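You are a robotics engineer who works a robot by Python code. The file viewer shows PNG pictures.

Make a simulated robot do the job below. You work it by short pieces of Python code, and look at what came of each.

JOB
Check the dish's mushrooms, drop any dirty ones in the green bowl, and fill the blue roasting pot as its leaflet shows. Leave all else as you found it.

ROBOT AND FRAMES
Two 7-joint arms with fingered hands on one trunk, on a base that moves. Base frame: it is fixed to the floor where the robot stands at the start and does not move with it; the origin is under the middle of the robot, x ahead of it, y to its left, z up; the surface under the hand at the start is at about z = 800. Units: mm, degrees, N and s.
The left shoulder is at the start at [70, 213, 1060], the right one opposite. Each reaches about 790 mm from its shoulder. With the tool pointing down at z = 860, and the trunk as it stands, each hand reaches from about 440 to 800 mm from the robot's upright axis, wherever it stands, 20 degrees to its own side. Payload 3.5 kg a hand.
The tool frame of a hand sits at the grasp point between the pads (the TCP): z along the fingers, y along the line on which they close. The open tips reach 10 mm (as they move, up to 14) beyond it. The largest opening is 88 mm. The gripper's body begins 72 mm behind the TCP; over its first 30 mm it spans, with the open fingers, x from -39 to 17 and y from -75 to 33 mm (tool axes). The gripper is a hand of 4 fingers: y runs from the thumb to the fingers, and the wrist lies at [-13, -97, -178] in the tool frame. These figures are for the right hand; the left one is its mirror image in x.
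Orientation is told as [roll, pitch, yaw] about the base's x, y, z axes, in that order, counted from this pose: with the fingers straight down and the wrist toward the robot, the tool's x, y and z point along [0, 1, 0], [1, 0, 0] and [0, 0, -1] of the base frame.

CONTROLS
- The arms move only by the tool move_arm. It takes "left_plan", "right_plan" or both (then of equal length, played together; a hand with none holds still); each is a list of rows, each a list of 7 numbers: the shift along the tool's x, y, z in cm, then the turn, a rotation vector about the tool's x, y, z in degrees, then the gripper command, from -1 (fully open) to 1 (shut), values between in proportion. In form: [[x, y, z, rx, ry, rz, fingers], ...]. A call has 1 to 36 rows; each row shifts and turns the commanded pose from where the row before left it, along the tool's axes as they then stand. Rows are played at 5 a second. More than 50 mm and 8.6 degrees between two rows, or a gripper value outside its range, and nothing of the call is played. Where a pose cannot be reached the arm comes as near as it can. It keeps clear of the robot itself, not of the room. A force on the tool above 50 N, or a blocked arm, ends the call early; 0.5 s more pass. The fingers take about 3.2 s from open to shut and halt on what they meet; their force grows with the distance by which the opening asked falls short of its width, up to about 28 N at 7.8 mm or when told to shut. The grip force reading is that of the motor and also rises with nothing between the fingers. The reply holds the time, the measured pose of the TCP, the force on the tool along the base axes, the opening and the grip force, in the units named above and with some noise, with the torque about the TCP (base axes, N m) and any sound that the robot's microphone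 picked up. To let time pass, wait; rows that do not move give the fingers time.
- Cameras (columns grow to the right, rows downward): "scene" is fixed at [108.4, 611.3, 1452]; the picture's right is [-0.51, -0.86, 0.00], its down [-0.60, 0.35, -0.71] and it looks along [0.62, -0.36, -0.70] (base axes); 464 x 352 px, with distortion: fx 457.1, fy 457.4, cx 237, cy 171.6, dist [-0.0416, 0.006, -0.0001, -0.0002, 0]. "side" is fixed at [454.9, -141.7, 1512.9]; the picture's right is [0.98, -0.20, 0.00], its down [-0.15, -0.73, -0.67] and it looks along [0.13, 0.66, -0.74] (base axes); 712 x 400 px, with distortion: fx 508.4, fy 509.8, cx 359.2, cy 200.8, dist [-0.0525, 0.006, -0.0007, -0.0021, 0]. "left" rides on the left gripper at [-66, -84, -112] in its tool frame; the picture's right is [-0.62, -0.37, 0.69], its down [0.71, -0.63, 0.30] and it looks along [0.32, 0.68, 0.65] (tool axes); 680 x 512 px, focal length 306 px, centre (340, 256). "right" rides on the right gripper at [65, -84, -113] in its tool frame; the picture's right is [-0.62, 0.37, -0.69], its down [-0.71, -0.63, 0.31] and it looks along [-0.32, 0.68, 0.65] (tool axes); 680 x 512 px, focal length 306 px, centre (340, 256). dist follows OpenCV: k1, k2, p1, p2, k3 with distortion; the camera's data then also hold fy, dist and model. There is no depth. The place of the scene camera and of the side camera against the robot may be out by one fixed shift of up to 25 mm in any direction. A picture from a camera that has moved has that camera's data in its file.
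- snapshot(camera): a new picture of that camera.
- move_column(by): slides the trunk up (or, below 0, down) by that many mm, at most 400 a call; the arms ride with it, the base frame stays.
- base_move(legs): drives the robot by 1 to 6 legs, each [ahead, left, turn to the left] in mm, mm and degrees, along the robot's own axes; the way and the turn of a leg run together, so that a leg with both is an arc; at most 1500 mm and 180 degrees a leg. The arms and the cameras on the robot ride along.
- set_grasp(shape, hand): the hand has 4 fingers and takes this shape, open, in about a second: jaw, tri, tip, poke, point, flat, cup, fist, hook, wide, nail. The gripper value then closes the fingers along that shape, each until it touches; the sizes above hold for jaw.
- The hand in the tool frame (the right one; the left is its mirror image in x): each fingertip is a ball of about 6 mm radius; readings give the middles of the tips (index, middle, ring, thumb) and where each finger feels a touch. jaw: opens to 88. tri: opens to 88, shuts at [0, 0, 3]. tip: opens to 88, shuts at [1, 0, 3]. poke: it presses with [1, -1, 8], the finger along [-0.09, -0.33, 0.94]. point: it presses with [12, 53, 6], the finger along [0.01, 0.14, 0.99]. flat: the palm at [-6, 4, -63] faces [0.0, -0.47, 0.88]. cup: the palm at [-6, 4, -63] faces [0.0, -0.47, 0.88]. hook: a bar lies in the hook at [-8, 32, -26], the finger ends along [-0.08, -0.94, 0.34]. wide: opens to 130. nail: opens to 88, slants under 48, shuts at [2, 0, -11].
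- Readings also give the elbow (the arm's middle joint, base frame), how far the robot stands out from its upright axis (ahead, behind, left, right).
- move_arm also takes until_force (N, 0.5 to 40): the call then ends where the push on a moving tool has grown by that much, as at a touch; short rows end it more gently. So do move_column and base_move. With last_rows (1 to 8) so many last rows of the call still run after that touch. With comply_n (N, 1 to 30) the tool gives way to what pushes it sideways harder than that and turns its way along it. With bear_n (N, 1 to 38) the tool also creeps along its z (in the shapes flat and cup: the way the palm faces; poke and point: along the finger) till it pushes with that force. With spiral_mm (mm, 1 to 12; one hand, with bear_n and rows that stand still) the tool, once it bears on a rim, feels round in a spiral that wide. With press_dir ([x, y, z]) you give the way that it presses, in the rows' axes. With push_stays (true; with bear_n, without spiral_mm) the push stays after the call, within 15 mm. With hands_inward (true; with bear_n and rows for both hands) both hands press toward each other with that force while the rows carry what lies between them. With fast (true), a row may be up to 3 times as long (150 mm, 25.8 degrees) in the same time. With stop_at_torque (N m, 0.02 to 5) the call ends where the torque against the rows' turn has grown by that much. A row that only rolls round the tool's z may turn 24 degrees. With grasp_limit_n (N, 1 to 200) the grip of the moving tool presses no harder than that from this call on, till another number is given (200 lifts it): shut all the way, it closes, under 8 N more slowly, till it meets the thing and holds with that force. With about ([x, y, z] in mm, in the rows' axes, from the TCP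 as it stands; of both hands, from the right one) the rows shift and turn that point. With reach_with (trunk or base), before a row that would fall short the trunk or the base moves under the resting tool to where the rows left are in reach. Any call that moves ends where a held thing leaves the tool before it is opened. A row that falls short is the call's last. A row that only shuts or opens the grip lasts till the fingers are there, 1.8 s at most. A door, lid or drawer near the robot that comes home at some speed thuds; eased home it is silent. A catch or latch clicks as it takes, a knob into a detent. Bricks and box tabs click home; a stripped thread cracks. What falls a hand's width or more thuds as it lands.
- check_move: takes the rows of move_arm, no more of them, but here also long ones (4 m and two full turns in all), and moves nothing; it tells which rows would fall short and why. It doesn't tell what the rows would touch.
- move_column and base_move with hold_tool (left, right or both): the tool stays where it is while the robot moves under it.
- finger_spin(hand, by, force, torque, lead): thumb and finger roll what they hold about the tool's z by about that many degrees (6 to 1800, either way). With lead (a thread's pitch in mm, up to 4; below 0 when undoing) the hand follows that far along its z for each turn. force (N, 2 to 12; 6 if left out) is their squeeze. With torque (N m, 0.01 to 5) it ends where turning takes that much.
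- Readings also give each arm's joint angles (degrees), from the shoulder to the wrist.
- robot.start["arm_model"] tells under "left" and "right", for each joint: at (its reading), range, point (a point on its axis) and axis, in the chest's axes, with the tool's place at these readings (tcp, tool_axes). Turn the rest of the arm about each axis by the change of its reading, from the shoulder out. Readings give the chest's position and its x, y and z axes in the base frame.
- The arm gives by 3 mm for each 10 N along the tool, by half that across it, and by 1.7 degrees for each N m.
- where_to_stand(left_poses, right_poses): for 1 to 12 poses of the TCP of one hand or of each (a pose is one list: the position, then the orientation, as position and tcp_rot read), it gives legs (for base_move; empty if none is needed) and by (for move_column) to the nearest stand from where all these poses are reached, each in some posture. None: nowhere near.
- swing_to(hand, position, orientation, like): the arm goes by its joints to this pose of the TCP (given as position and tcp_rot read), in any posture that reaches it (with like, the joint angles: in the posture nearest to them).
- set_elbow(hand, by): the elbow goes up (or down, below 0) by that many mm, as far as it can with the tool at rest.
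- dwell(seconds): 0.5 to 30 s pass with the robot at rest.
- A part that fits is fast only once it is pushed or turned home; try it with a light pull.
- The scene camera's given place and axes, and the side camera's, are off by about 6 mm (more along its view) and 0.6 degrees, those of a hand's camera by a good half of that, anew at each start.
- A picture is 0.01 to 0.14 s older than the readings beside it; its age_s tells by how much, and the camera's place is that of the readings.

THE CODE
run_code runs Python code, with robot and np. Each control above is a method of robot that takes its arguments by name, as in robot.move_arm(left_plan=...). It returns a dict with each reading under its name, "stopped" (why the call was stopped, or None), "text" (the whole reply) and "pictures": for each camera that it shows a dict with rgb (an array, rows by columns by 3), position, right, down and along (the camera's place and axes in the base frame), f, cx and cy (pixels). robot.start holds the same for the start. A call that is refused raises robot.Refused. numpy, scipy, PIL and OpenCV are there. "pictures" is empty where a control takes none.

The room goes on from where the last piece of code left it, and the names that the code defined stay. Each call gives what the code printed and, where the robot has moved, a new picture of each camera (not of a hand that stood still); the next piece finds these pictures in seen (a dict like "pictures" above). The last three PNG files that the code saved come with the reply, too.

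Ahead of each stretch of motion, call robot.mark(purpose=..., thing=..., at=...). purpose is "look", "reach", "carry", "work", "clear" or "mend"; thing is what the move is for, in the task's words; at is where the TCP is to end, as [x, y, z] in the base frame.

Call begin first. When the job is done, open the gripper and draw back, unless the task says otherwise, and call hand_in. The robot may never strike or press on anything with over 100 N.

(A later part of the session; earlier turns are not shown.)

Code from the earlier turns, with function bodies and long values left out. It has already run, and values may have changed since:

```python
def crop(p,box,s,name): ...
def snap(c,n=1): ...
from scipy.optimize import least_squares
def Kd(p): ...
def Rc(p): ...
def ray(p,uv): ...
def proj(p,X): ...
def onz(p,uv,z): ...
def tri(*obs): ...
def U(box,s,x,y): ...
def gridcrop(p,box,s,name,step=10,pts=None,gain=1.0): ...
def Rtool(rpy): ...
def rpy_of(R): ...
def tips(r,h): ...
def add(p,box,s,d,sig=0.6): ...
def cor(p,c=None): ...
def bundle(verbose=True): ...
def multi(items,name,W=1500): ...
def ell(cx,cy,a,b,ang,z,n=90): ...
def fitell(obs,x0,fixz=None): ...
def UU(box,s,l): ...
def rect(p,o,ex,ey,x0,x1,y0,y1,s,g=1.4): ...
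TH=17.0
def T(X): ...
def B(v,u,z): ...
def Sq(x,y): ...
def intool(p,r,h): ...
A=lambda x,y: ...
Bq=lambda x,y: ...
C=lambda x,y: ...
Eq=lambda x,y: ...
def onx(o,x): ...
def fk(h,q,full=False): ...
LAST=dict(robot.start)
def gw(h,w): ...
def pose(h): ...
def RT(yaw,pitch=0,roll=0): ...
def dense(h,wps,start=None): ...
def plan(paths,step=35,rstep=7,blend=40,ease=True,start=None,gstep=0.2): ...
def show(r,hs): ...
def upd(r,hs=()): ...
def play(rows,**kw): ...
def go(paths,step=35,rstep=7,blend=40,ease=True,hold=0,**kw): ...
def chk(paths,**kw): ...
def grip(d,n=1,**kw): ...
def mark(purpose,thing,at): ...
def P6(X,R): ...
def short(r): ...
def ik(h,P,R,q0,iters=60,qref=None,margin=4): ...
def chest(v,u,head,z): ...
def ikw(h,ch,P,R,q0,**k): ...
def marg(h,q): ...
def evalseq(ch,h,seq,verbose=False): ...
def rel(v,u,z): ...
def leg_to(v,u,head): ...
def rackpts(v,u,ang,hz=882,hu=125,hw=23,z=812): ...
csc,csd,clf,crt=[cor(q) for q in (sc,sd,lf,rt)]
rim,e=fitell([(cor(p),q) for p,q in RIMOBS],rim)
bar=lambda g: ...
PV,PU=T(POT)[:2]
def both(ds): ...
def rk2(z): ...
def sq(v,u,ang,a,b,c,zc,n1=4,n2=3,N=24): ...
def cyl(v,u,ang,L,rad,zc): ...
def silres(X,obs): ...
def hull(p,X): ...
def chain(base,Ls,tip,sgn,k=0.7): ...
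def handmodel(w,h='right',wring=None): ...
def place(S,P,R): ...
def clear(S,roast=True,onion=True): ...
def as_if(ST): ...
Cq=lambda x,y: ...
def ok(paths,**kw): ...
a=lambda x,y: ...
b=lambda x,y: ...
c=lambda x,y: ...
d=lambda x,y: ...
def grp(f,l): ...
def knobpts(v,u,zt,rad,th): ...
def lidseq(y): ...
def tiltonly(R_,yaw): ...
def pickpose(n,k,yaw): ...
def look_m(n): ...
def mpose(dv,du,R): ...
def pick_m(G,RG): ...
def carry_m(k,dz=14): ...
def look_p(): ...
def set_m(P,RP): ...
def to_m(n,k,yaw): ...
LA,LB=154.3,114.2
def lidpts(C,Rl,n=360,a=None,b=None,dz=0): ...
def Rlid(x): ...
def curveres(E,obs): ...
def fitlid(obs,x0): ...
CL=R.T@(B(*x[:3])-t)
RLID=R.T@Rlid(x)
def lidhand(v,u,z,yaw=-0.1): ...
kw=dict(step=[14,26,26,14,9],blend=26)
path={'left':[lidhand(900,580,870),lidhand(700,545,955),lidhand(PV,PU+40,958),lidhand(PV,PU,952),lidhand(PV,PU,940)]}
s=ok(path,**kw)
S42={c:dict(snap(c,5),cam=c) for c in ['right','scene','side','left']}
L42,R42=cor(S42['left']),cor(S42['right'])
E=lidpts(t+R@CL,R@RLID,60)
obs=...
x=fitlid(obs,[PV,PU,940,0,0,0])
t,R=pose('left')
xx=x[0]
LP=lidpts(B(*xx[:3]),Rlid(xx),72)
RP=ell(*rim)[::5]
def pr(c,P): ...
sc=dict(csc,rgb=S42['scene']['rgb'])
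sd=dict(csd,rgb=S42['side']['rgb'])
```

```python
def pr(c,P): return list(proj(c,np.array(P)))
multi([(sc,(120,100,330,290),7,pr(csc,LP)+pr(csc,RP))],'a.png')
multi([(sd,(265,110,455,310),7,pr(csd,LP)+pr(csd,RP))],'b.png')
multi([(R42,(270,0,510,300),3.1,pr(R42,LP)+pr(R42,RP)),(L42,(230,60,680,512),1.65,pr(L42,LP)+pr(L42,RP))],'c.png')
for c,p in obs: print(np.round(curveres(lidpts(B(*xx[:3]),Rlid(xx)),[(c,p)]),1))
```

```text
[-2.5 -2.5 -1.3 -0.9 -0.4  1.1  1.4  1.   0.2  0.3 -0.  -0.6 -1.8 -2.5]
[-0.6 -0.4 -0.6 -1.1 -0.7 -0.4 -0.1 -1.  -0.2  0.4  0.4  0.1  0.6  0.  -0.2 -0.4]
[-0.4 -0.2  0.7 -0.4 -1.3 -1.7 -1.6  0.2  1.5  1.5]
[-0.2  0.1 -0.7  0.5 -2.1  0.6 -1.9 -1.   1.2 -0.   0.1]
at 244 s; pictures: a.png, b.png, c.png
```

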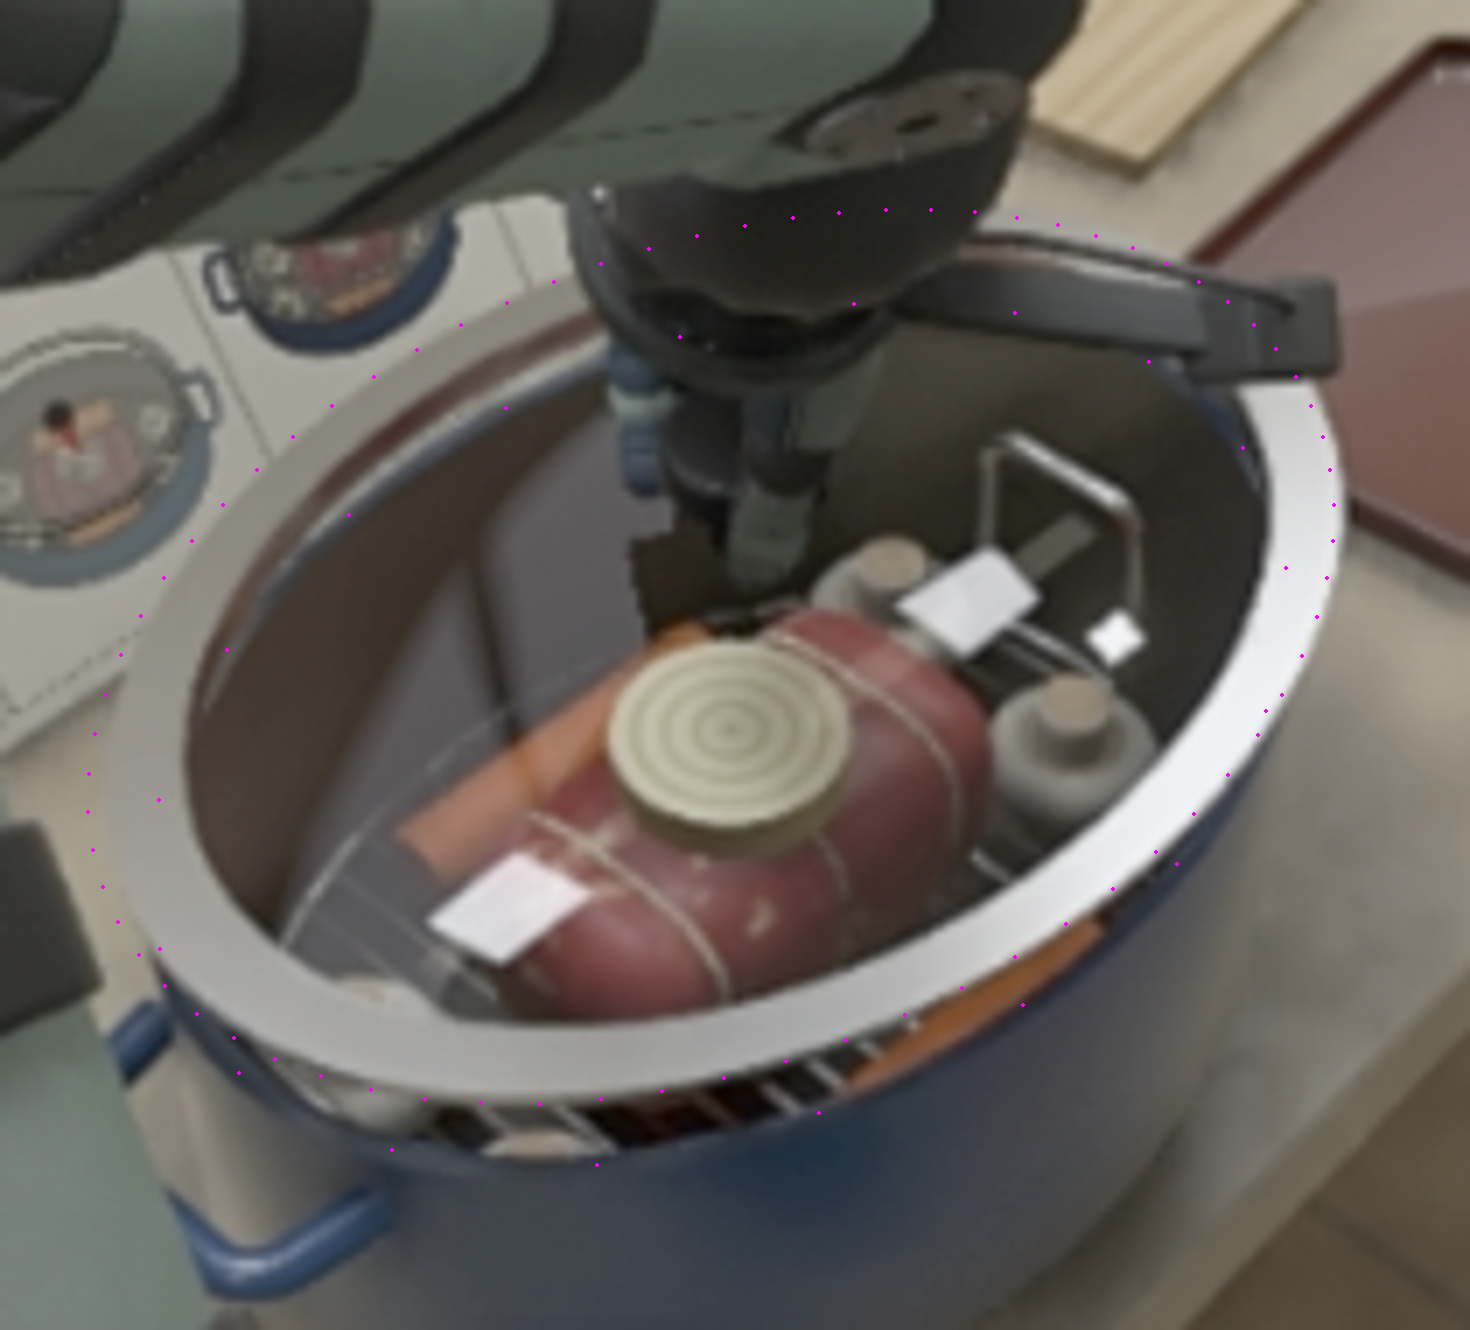

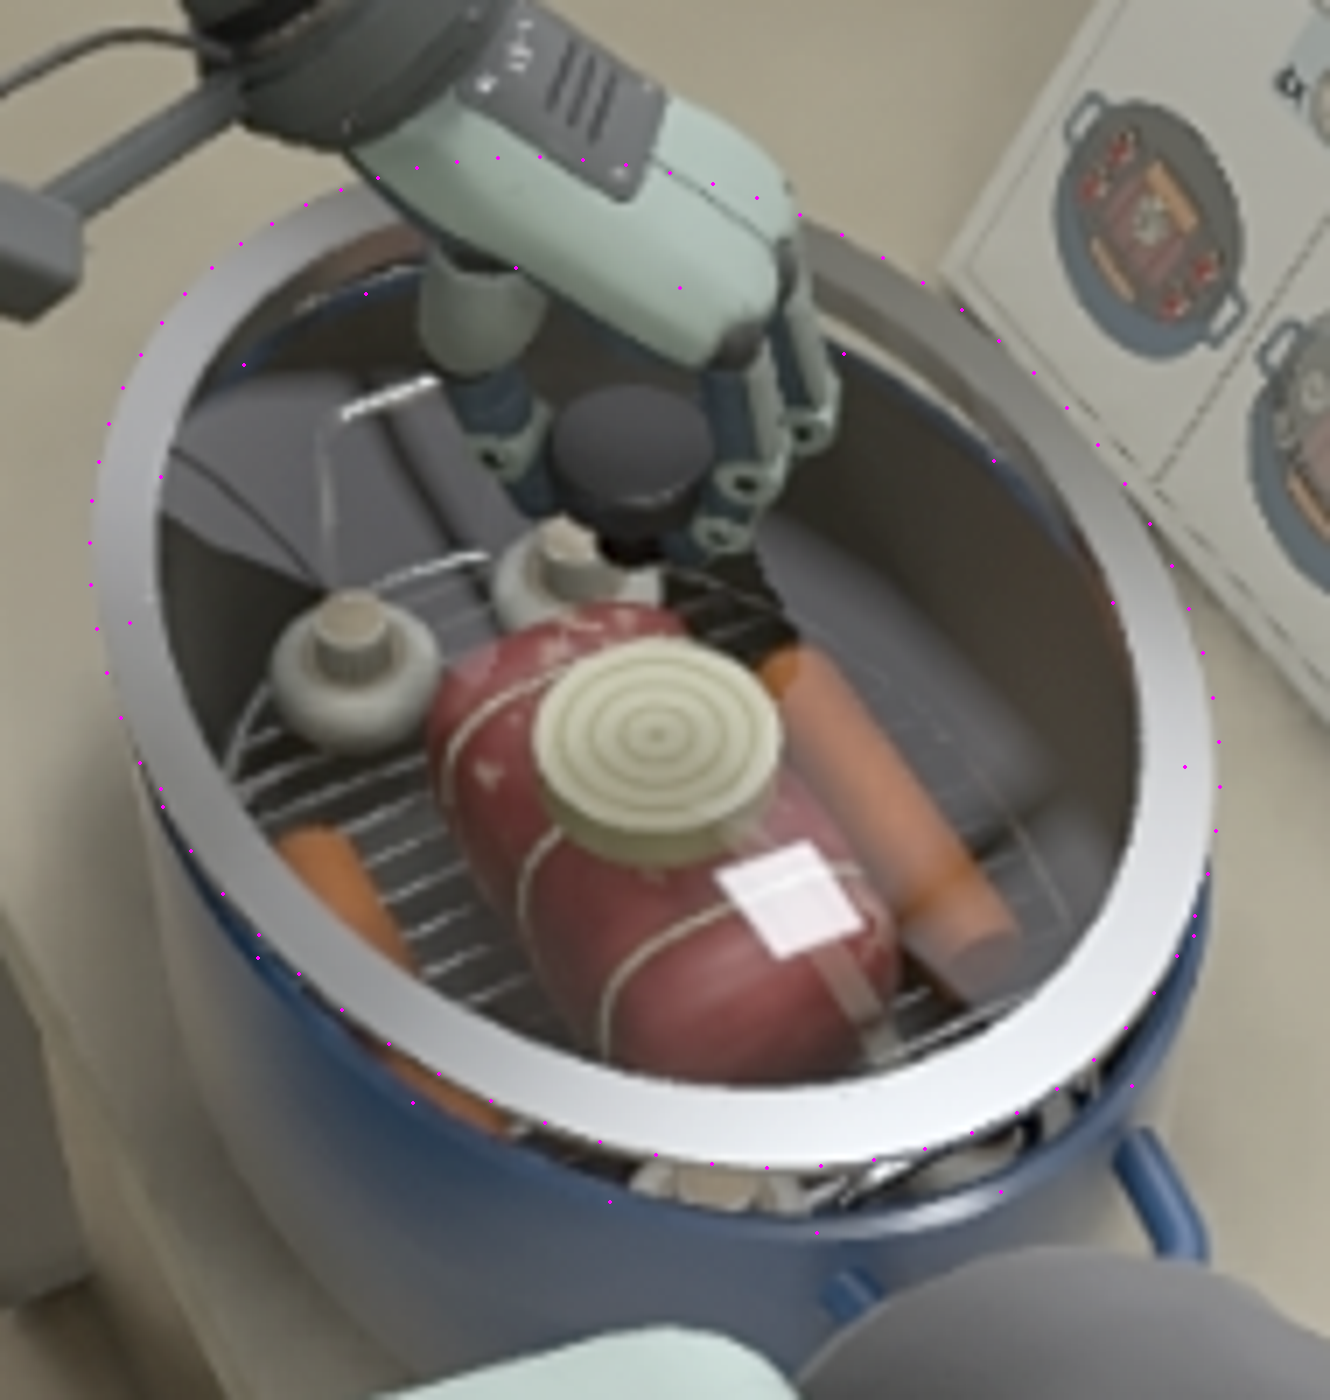

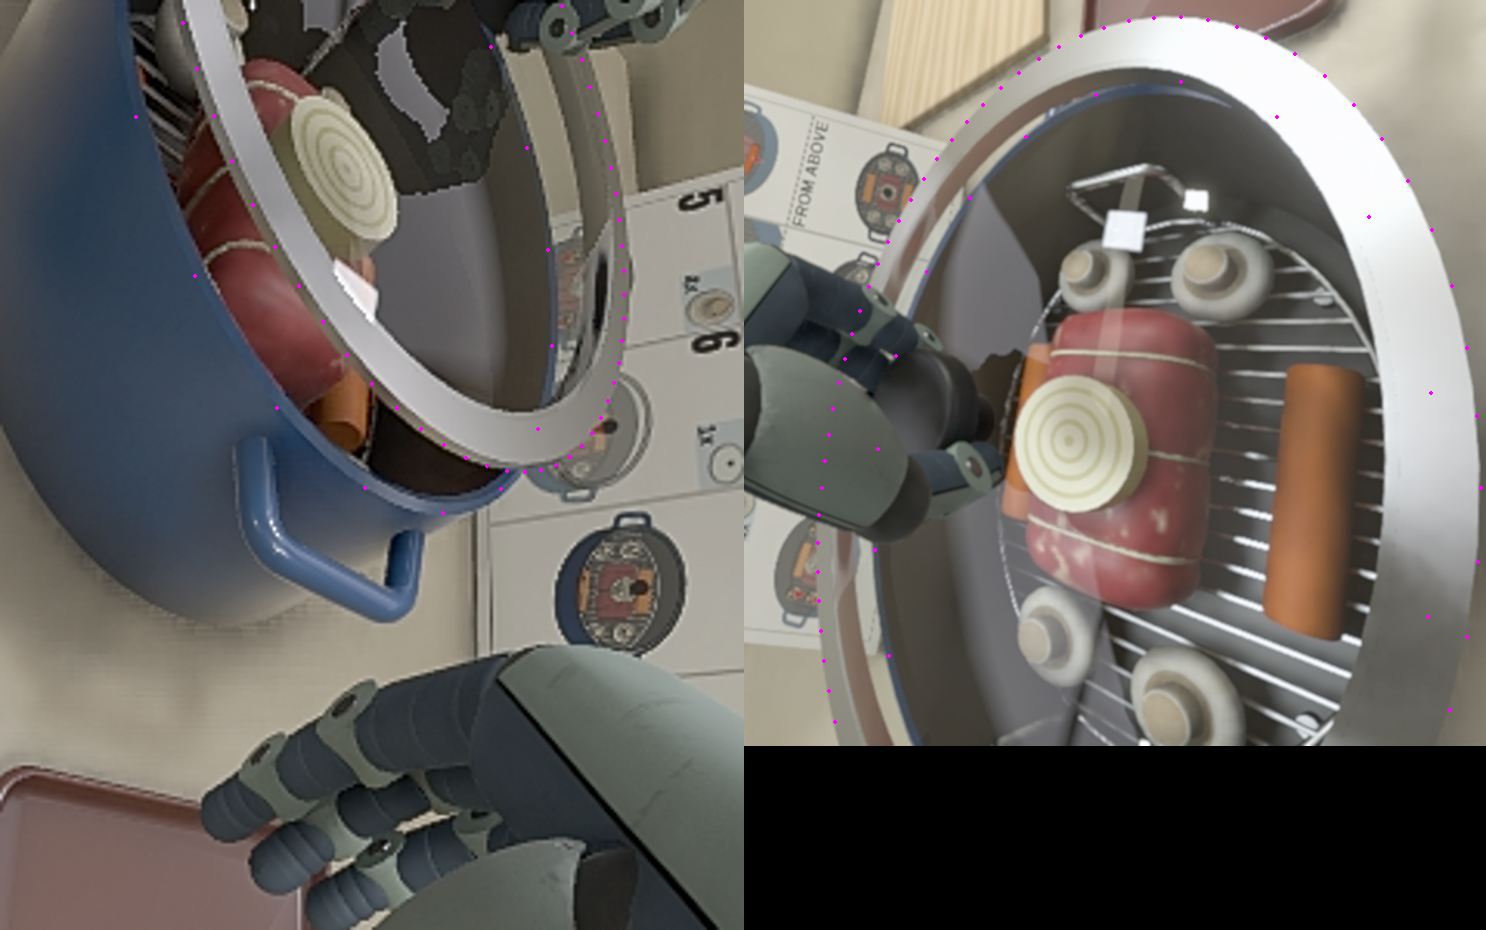

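```python
def fit2(obs,x0):
    s=least_squares(lambda x:curveres(lidpts(B(*x[:3]),Rlid(x),a=x[6],b=x[7]),obs),x0,loss='soft_l1'); return s.x,np.sqrt(np.mean(s.fun**2))
import itertools
print(fit2(obs,list(xx)+[LA,LB]))
for sub in itertools.combinations(range(4),3):
    print(sub,fit2([obs[i] for i in sub],list(xx)+[LA,LB]))
for sub in itertools.combinations(range(4),2):
    print(sub,fit2([obs[i] for i in sub],list(xx)+[LA,LB]))
RP=ell(*rim)
print(len(RP))
multi([(sc,(120,100,330,290),7)],'a.png')
multi([(R42,(270,0,510,220),6)],'b.png')
multi([(L42,(280,60,680,512),3.2)],'c.png')
```

```text
(array([642.7, 177.6, 942.2,  -0.1,  -0.3,  -2.8, 152.8, 112.4]), np.float64(0.6989880181977557))
(0, 1, 2) (array([642.4, 176.8, 942.7,  -0.6,  -0.5,  -3.4, 153.5, 112.1]), np.float64(0.47918925024355286))
(0, 1, 3) (array([643. , 177.3, 941.8,  -0. ,  -0.3,  -2.6, 153.1, 112.6]), np.float64(0.6761575047353866))
(0, 2, 3) (array([641.9, 177.9, 942.8,   0. ,  -0.4,  -2.4, 153. , 111.7]), np.float64(0.6898739307712696))
(1, 2, 3) (array([643. , 177.5, 942.3,  -0.1,  -0.2,  -2.9, 152.5, 112.7]), np.float64(0.7085771734330106))
(0, 1) (array([642.8, 176.5, 942.3,  -0.7,  -0.2,  -3.3, 153.6, 112.7]), np.float64(0.35877375824359364))
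(0, 2) (array([640.8, 177.5, 944.2,   0.1,  -0.3,  -2.6, 154.1, 111.9]), np.float64(0.305830019754302))
(0, 3) (array([643.5, 174.8, 940.3,   1.3,  -0.2,  -0.3, 156.2, 113.2]), np.float64(0.6614033754534062))
(1, 2) (array([642.9, 175.9, 943.5,   0.2,   0.1,  -3.8, 151.5, 112.6]), np.float64(0.4221284406889567))
(1, 3) (array([643.7, 178.2, 941.2,  -0.3,  -0.1,  -3.1, 153.8, 113.3]), np.float64(0.6761049434994744))
(2, 3) (array([641.4, 177.2, 943.4,   0.3,  -0.4,  -1.8, 152.2, 111.1]), np.float64(0.7182603794642276))
90
at 244 s; pictures: a.png, b.png, c.png
```

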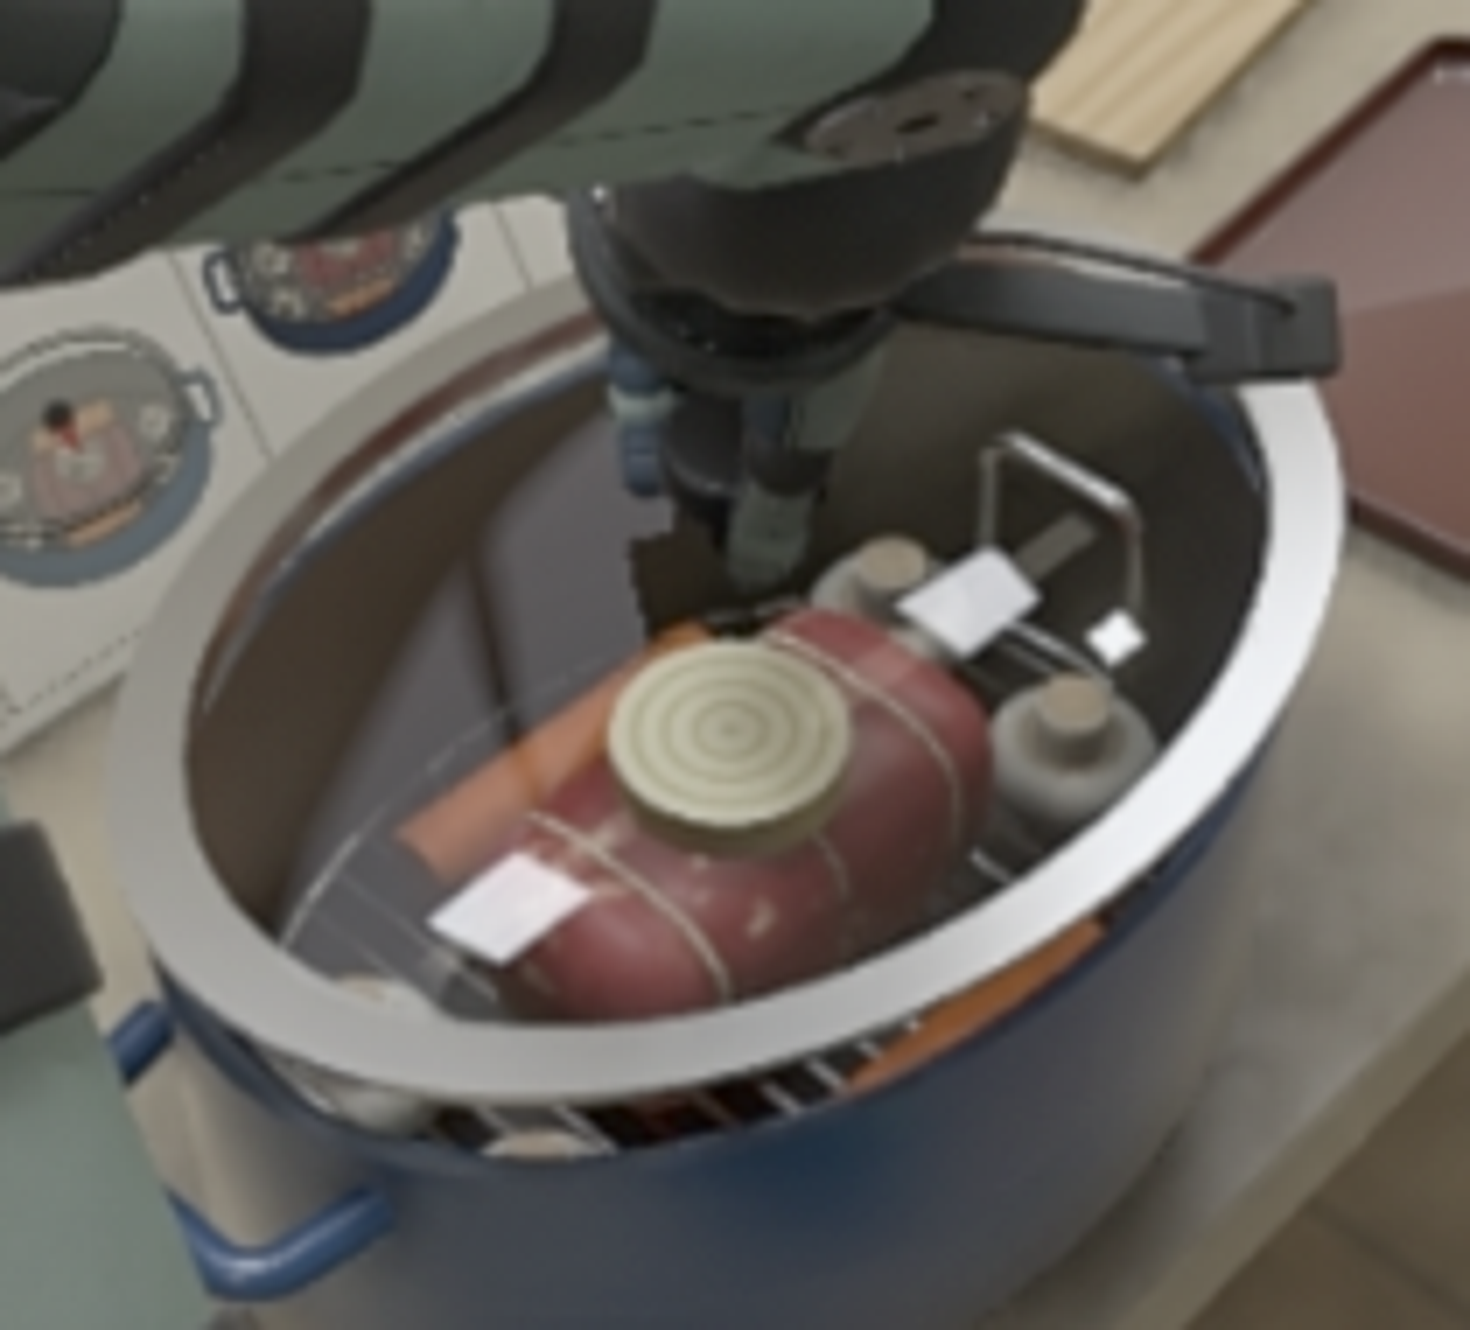

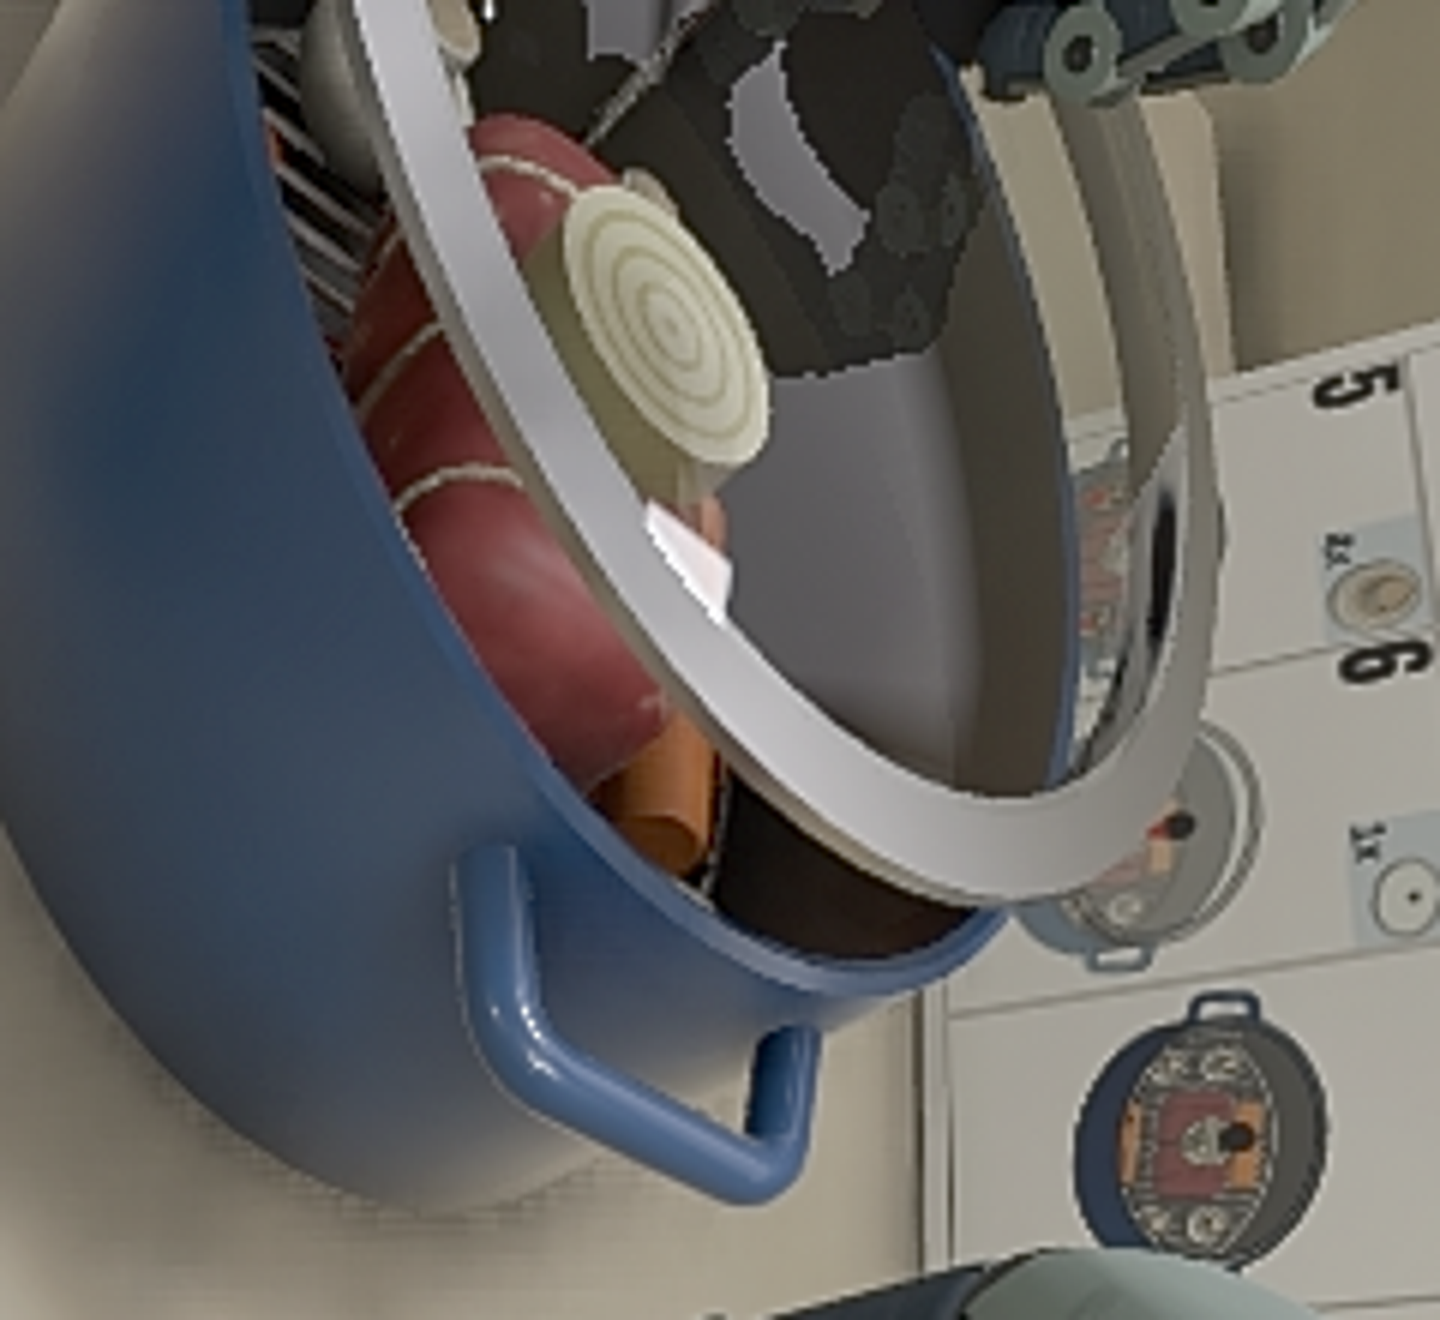

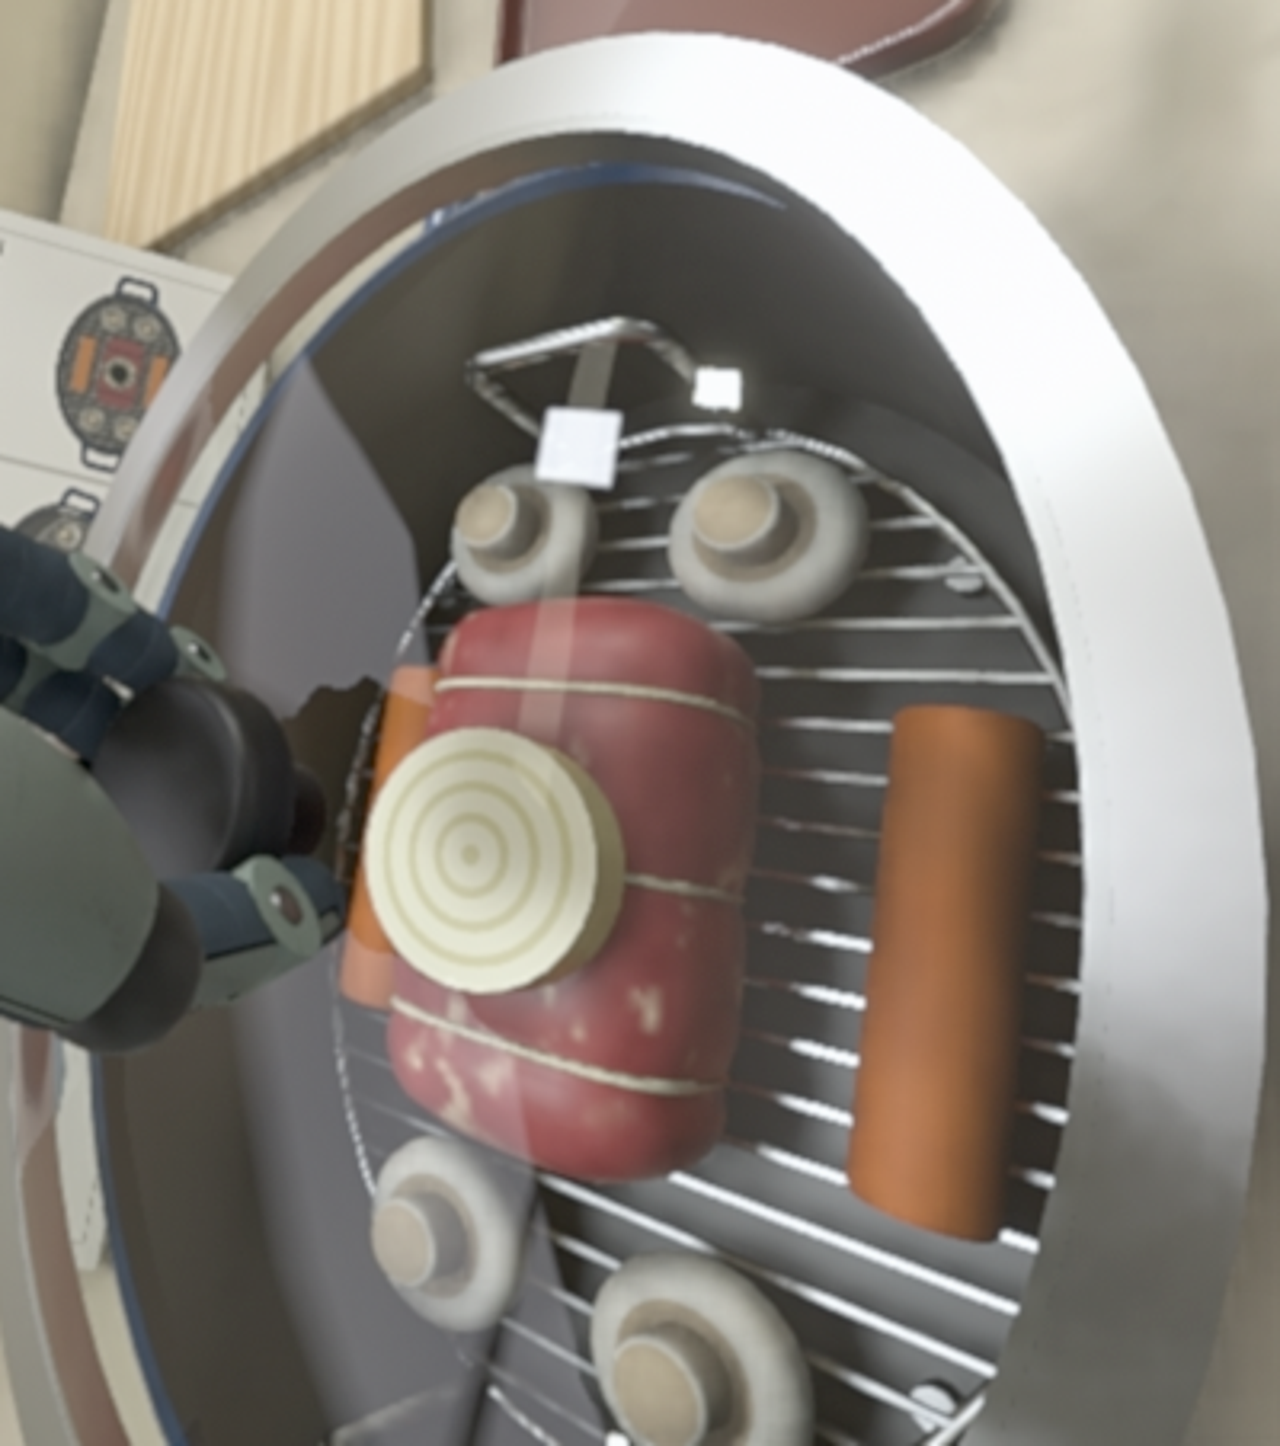

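```python
pobs=[(csc,UU((120,100),7,[(400,478),(500,405),(600,352),(1200,395),(1250,470),(250,1068),(400,1143),(600,1160),(800,1113),(1000,1005),(1150,880)])),
(csd,UU((265,110),7,[(250,345),(350,290),(900,385),(1000,465),(1070,545),(250,945),(400,1082),(600,1185),(800,1225),(1000,1185),(1150,1060)])),
(R42,UU((270,0),6,[(235,30),(255,190),(320,375),(395,535),(490,700),(580,825),(700,925),(850,977),(950,950),(1068,700),(1065,500),(1025,290),(975,130)])),
(L42,UU((280,60),3.2,[(650,175),(550,182),(430,232),(300,355),(225,485),(172,605),(97,1080),(113,1250),(172,1430)]))]
def fitp(obs):
    s=least_squares(lambda x:curveres(lidpts(B(*x[:3]),Rlid([0,0,0,0,0,x[3]]),a=x[4],b=x[5]),obs),[PV,PU,911,0,149,108],loss='soft_l1'); return s.x,np.sqrt(np.mean(s.fun**2))
print(fitp(pobs))
for sub in itertools.combinations(range(4),3): print(sub,fitp([pobs[i] for i in sub]))
print(fitp(pobs[:2]))
# inner flange edge of lid
iobs=[(csc,UU((120,100),7,[(186,770),(215,870),(280,950),(400,1008),(520,1024),(700,1005),(900,937),(1100,820),(1220,680),(1268,520),(1245,400)])),
(csd,UU((265,110),7,[(158,540),(190,410),(260,310),(190,690),(280,845),(420,975),(600,1065),(750,1087),(900,1060),(1050,970),(1140,770),(1110,590)])),
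(R42,UU((270,0),6,[(425,10),(470,150),(530,295),(640,500),(730,630),(850,745),(1000,798),(1100,760),(1170,620),(1187,450)])),
(L42,UU((280,60),3.2,[(600,130),(700,145),(800,195),(900,290),(1000,460),(1065,680),(1085,900),(1065,1130),(1000,1360),(450,160),(300,270),(200,410)]))]
print(fit2(iobs,list(xx)+[140,100]))
for sub in itertools.combinations(range(4),3): print(sub,fit2([iobs[i] for i in sub],list(xx)+[140,100]))
```

```text
(array([645.6, 177.1, 911.7,   0. , 147.5, 107.5]), np.float64(1.048729753083518))
(0, 1, 2) (array([645. , 176.8, 912.8,  -0.2, 148.3, 107.6]), np.float64(0.6990558344373136))
(0, 1, 3) (array([646.4, 177. , 911.1,   0.5, 147.9, 107.2]), np.float64(1.1217383713937028))
(0, 2, 3) (array([645.7, 176.9, 911.7,  -0.2, 147.1, 107.5]), np.float64(1.063677312679591))
(1, 2, 3) (array([644.9, 178.8, 911.4,   1.2, 149.1, 108. ]), np.float64(0.9832353182199112))
(array([645. , 176.1, 914. ,   1.6, 148.7, 107.4]), np.float64(0.48410061364870266))
(array([642.7, 177.9, 943.3,  -0.1,   0.2,  -2.9, 134.1,  99.4]), np.float64(0.9217302994259559))
(0, 1, 2) (array([643. , 177.1, 943.9,  -0.5,  -0.8,  -3.7, 135. ,  97.9]), np.float64(0.5347996450360224))
(0, 1, 3) (array([643.1, 177.6, 941.8,  -0.9,   1.9,  -2.8, 133.6, 100. ]), np.float64(0.736598367227286))
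(0, 2, 3) (array([642.2, 178.4, 944.6,   0.5,  -0. ,  -2.6, 134.8,  98.9]), np.float64(0.8667360892100048))
(1, 2, 3) (array([642.6, 177.6, 943. ,  -0.3,   0.1,  -2.7, 133.9,  99.2]), np.float64(0.9824632654902103))
at 244 s; pictures: none, as the robot has not moved
```

```python
xl=[642.7,177.7,942.4,-0.1,-0.2,-2.9]
t,R=pose('left'); CL=R.T@(B(*xl[:3])-t); RLID=R.T@Rlid(xl)
LA,LB=152.8,112.4
PV2,PU2=645.5,177.0
r=go({'left':[lidhand(PV2,PU2,926,0.2)]},step=8)
print(r['text'])
t,R=pose('left'); print(T(t),T(t+R@CL))
S43={c:dict(snap(c,4),cam=c) for c in ('scene','side','left','right')}
L43,R43=cor(S43['left']),cor(S43['right'])
LP=lidpts(t+R@CL,R@RLID,72)
sc=dict(csc,rgb=S43['scene']['rgb']); sd=dict(csd,rgb=S43['side']['rgb'])
multi([(sc,(120,100,330,290),7,pr(csc,LP))],'a.png')
multi([(sd,(265,110,455,310),7,pr(csd,LP))],'b.png')
multi([(R43,(270,0,510,300),3.1,pr(R43,LP)),(L43,(230,60,680,512),1.65,pr(L43,LP))],'c.png')
```

```text
stopped: None t 245.0
left vuz [641.4 175.4 957.4] rpy [  4.    1.2 -38.1] w 18.7 gf 23.9 F [-0.5 -0.2 -6.9] tq [-0.01, 0.06, 0.0] q [131.0, 3.1, 63.2, 108.4, 53.0, 4.8, -8.2]
  left_touch : [[-2.9, 20.2, -6.5], [9.2, 11.5, -1.1], None, [1.5, -17.3, -7.3]]
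  left joints allow a turn about the tool's z of : [160.0, -40.0]
clock: 245.0
left_position: [562.1, 355.3, 957.4]
left_tcp_rot: [4.0, 1.2, -21.1]
left_ft_force: [-0.4, -0.3, -6.9]
left_torque: [-0.01, 0.06, 0.0]
left_width: 18.7
left_grasp_force: 23.9
left_shape: jaw
left_fingertips: [[-4.3, 16.3, 3.0], [11.2, 11.3, 1.4], [23.0, 8.7, 0.0], [1.2, -17.1, 2.1]]
left_touch: [[-2.9, 20.2, -6.5], [9.2, 11.5, -1.1], -, [1.5, -17.3, -7.3]]
left_joint angles: [131.0, 3.1, 63.2, 108.4, 53.0, 4.8, -8.2]
left_elbow: [387.9, 599.3, 1298.1]
right_position: [572.7, 30.8, 958.6]
right_tcp_rot: [0.3, 9.7, 75.0]
right_ft_force: [0.5, -0.2, 1.3]
right_torque: [-0.02, 0.0, -0.02]
right_width: 59.3
right_grasp_force: 0.1
right_shape: wide
right_fingertips: [[6.3, 36.1, 3.5], [-9.2, 36.0, 3.0], [-22.6, 35.7, 0.5], [-0.3, -36.3, 3.3]]
right_joint angles: [139.3, 56.0, 34.7, 85.8, 57.8, -46.2, -130.3]
right_elbow: [310.6, -53.1, 1230.8]
left joints allow a turn about the tool's z of: [160.0, -40.0]
trunk travel left (down, up): [-675.0, 165.0]
robot x, y, heading: [85.2, 386.8, 1.5]
stands out: [523.0, 265.0, 277.0, 523.0]
chest position: [95.2, 386.0, 1112.5]
chest axes: [[0.9996, 0.0287, -0.0038], [-0.0287, 0.9996, 0.0018], [0.0039, -0.0017, 1.0]]
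[641.4 175.4 957.4] [645.2 176.3 925.5]
at 245 s; pictures: scene, left, side, a.png, b.png, c.png
```

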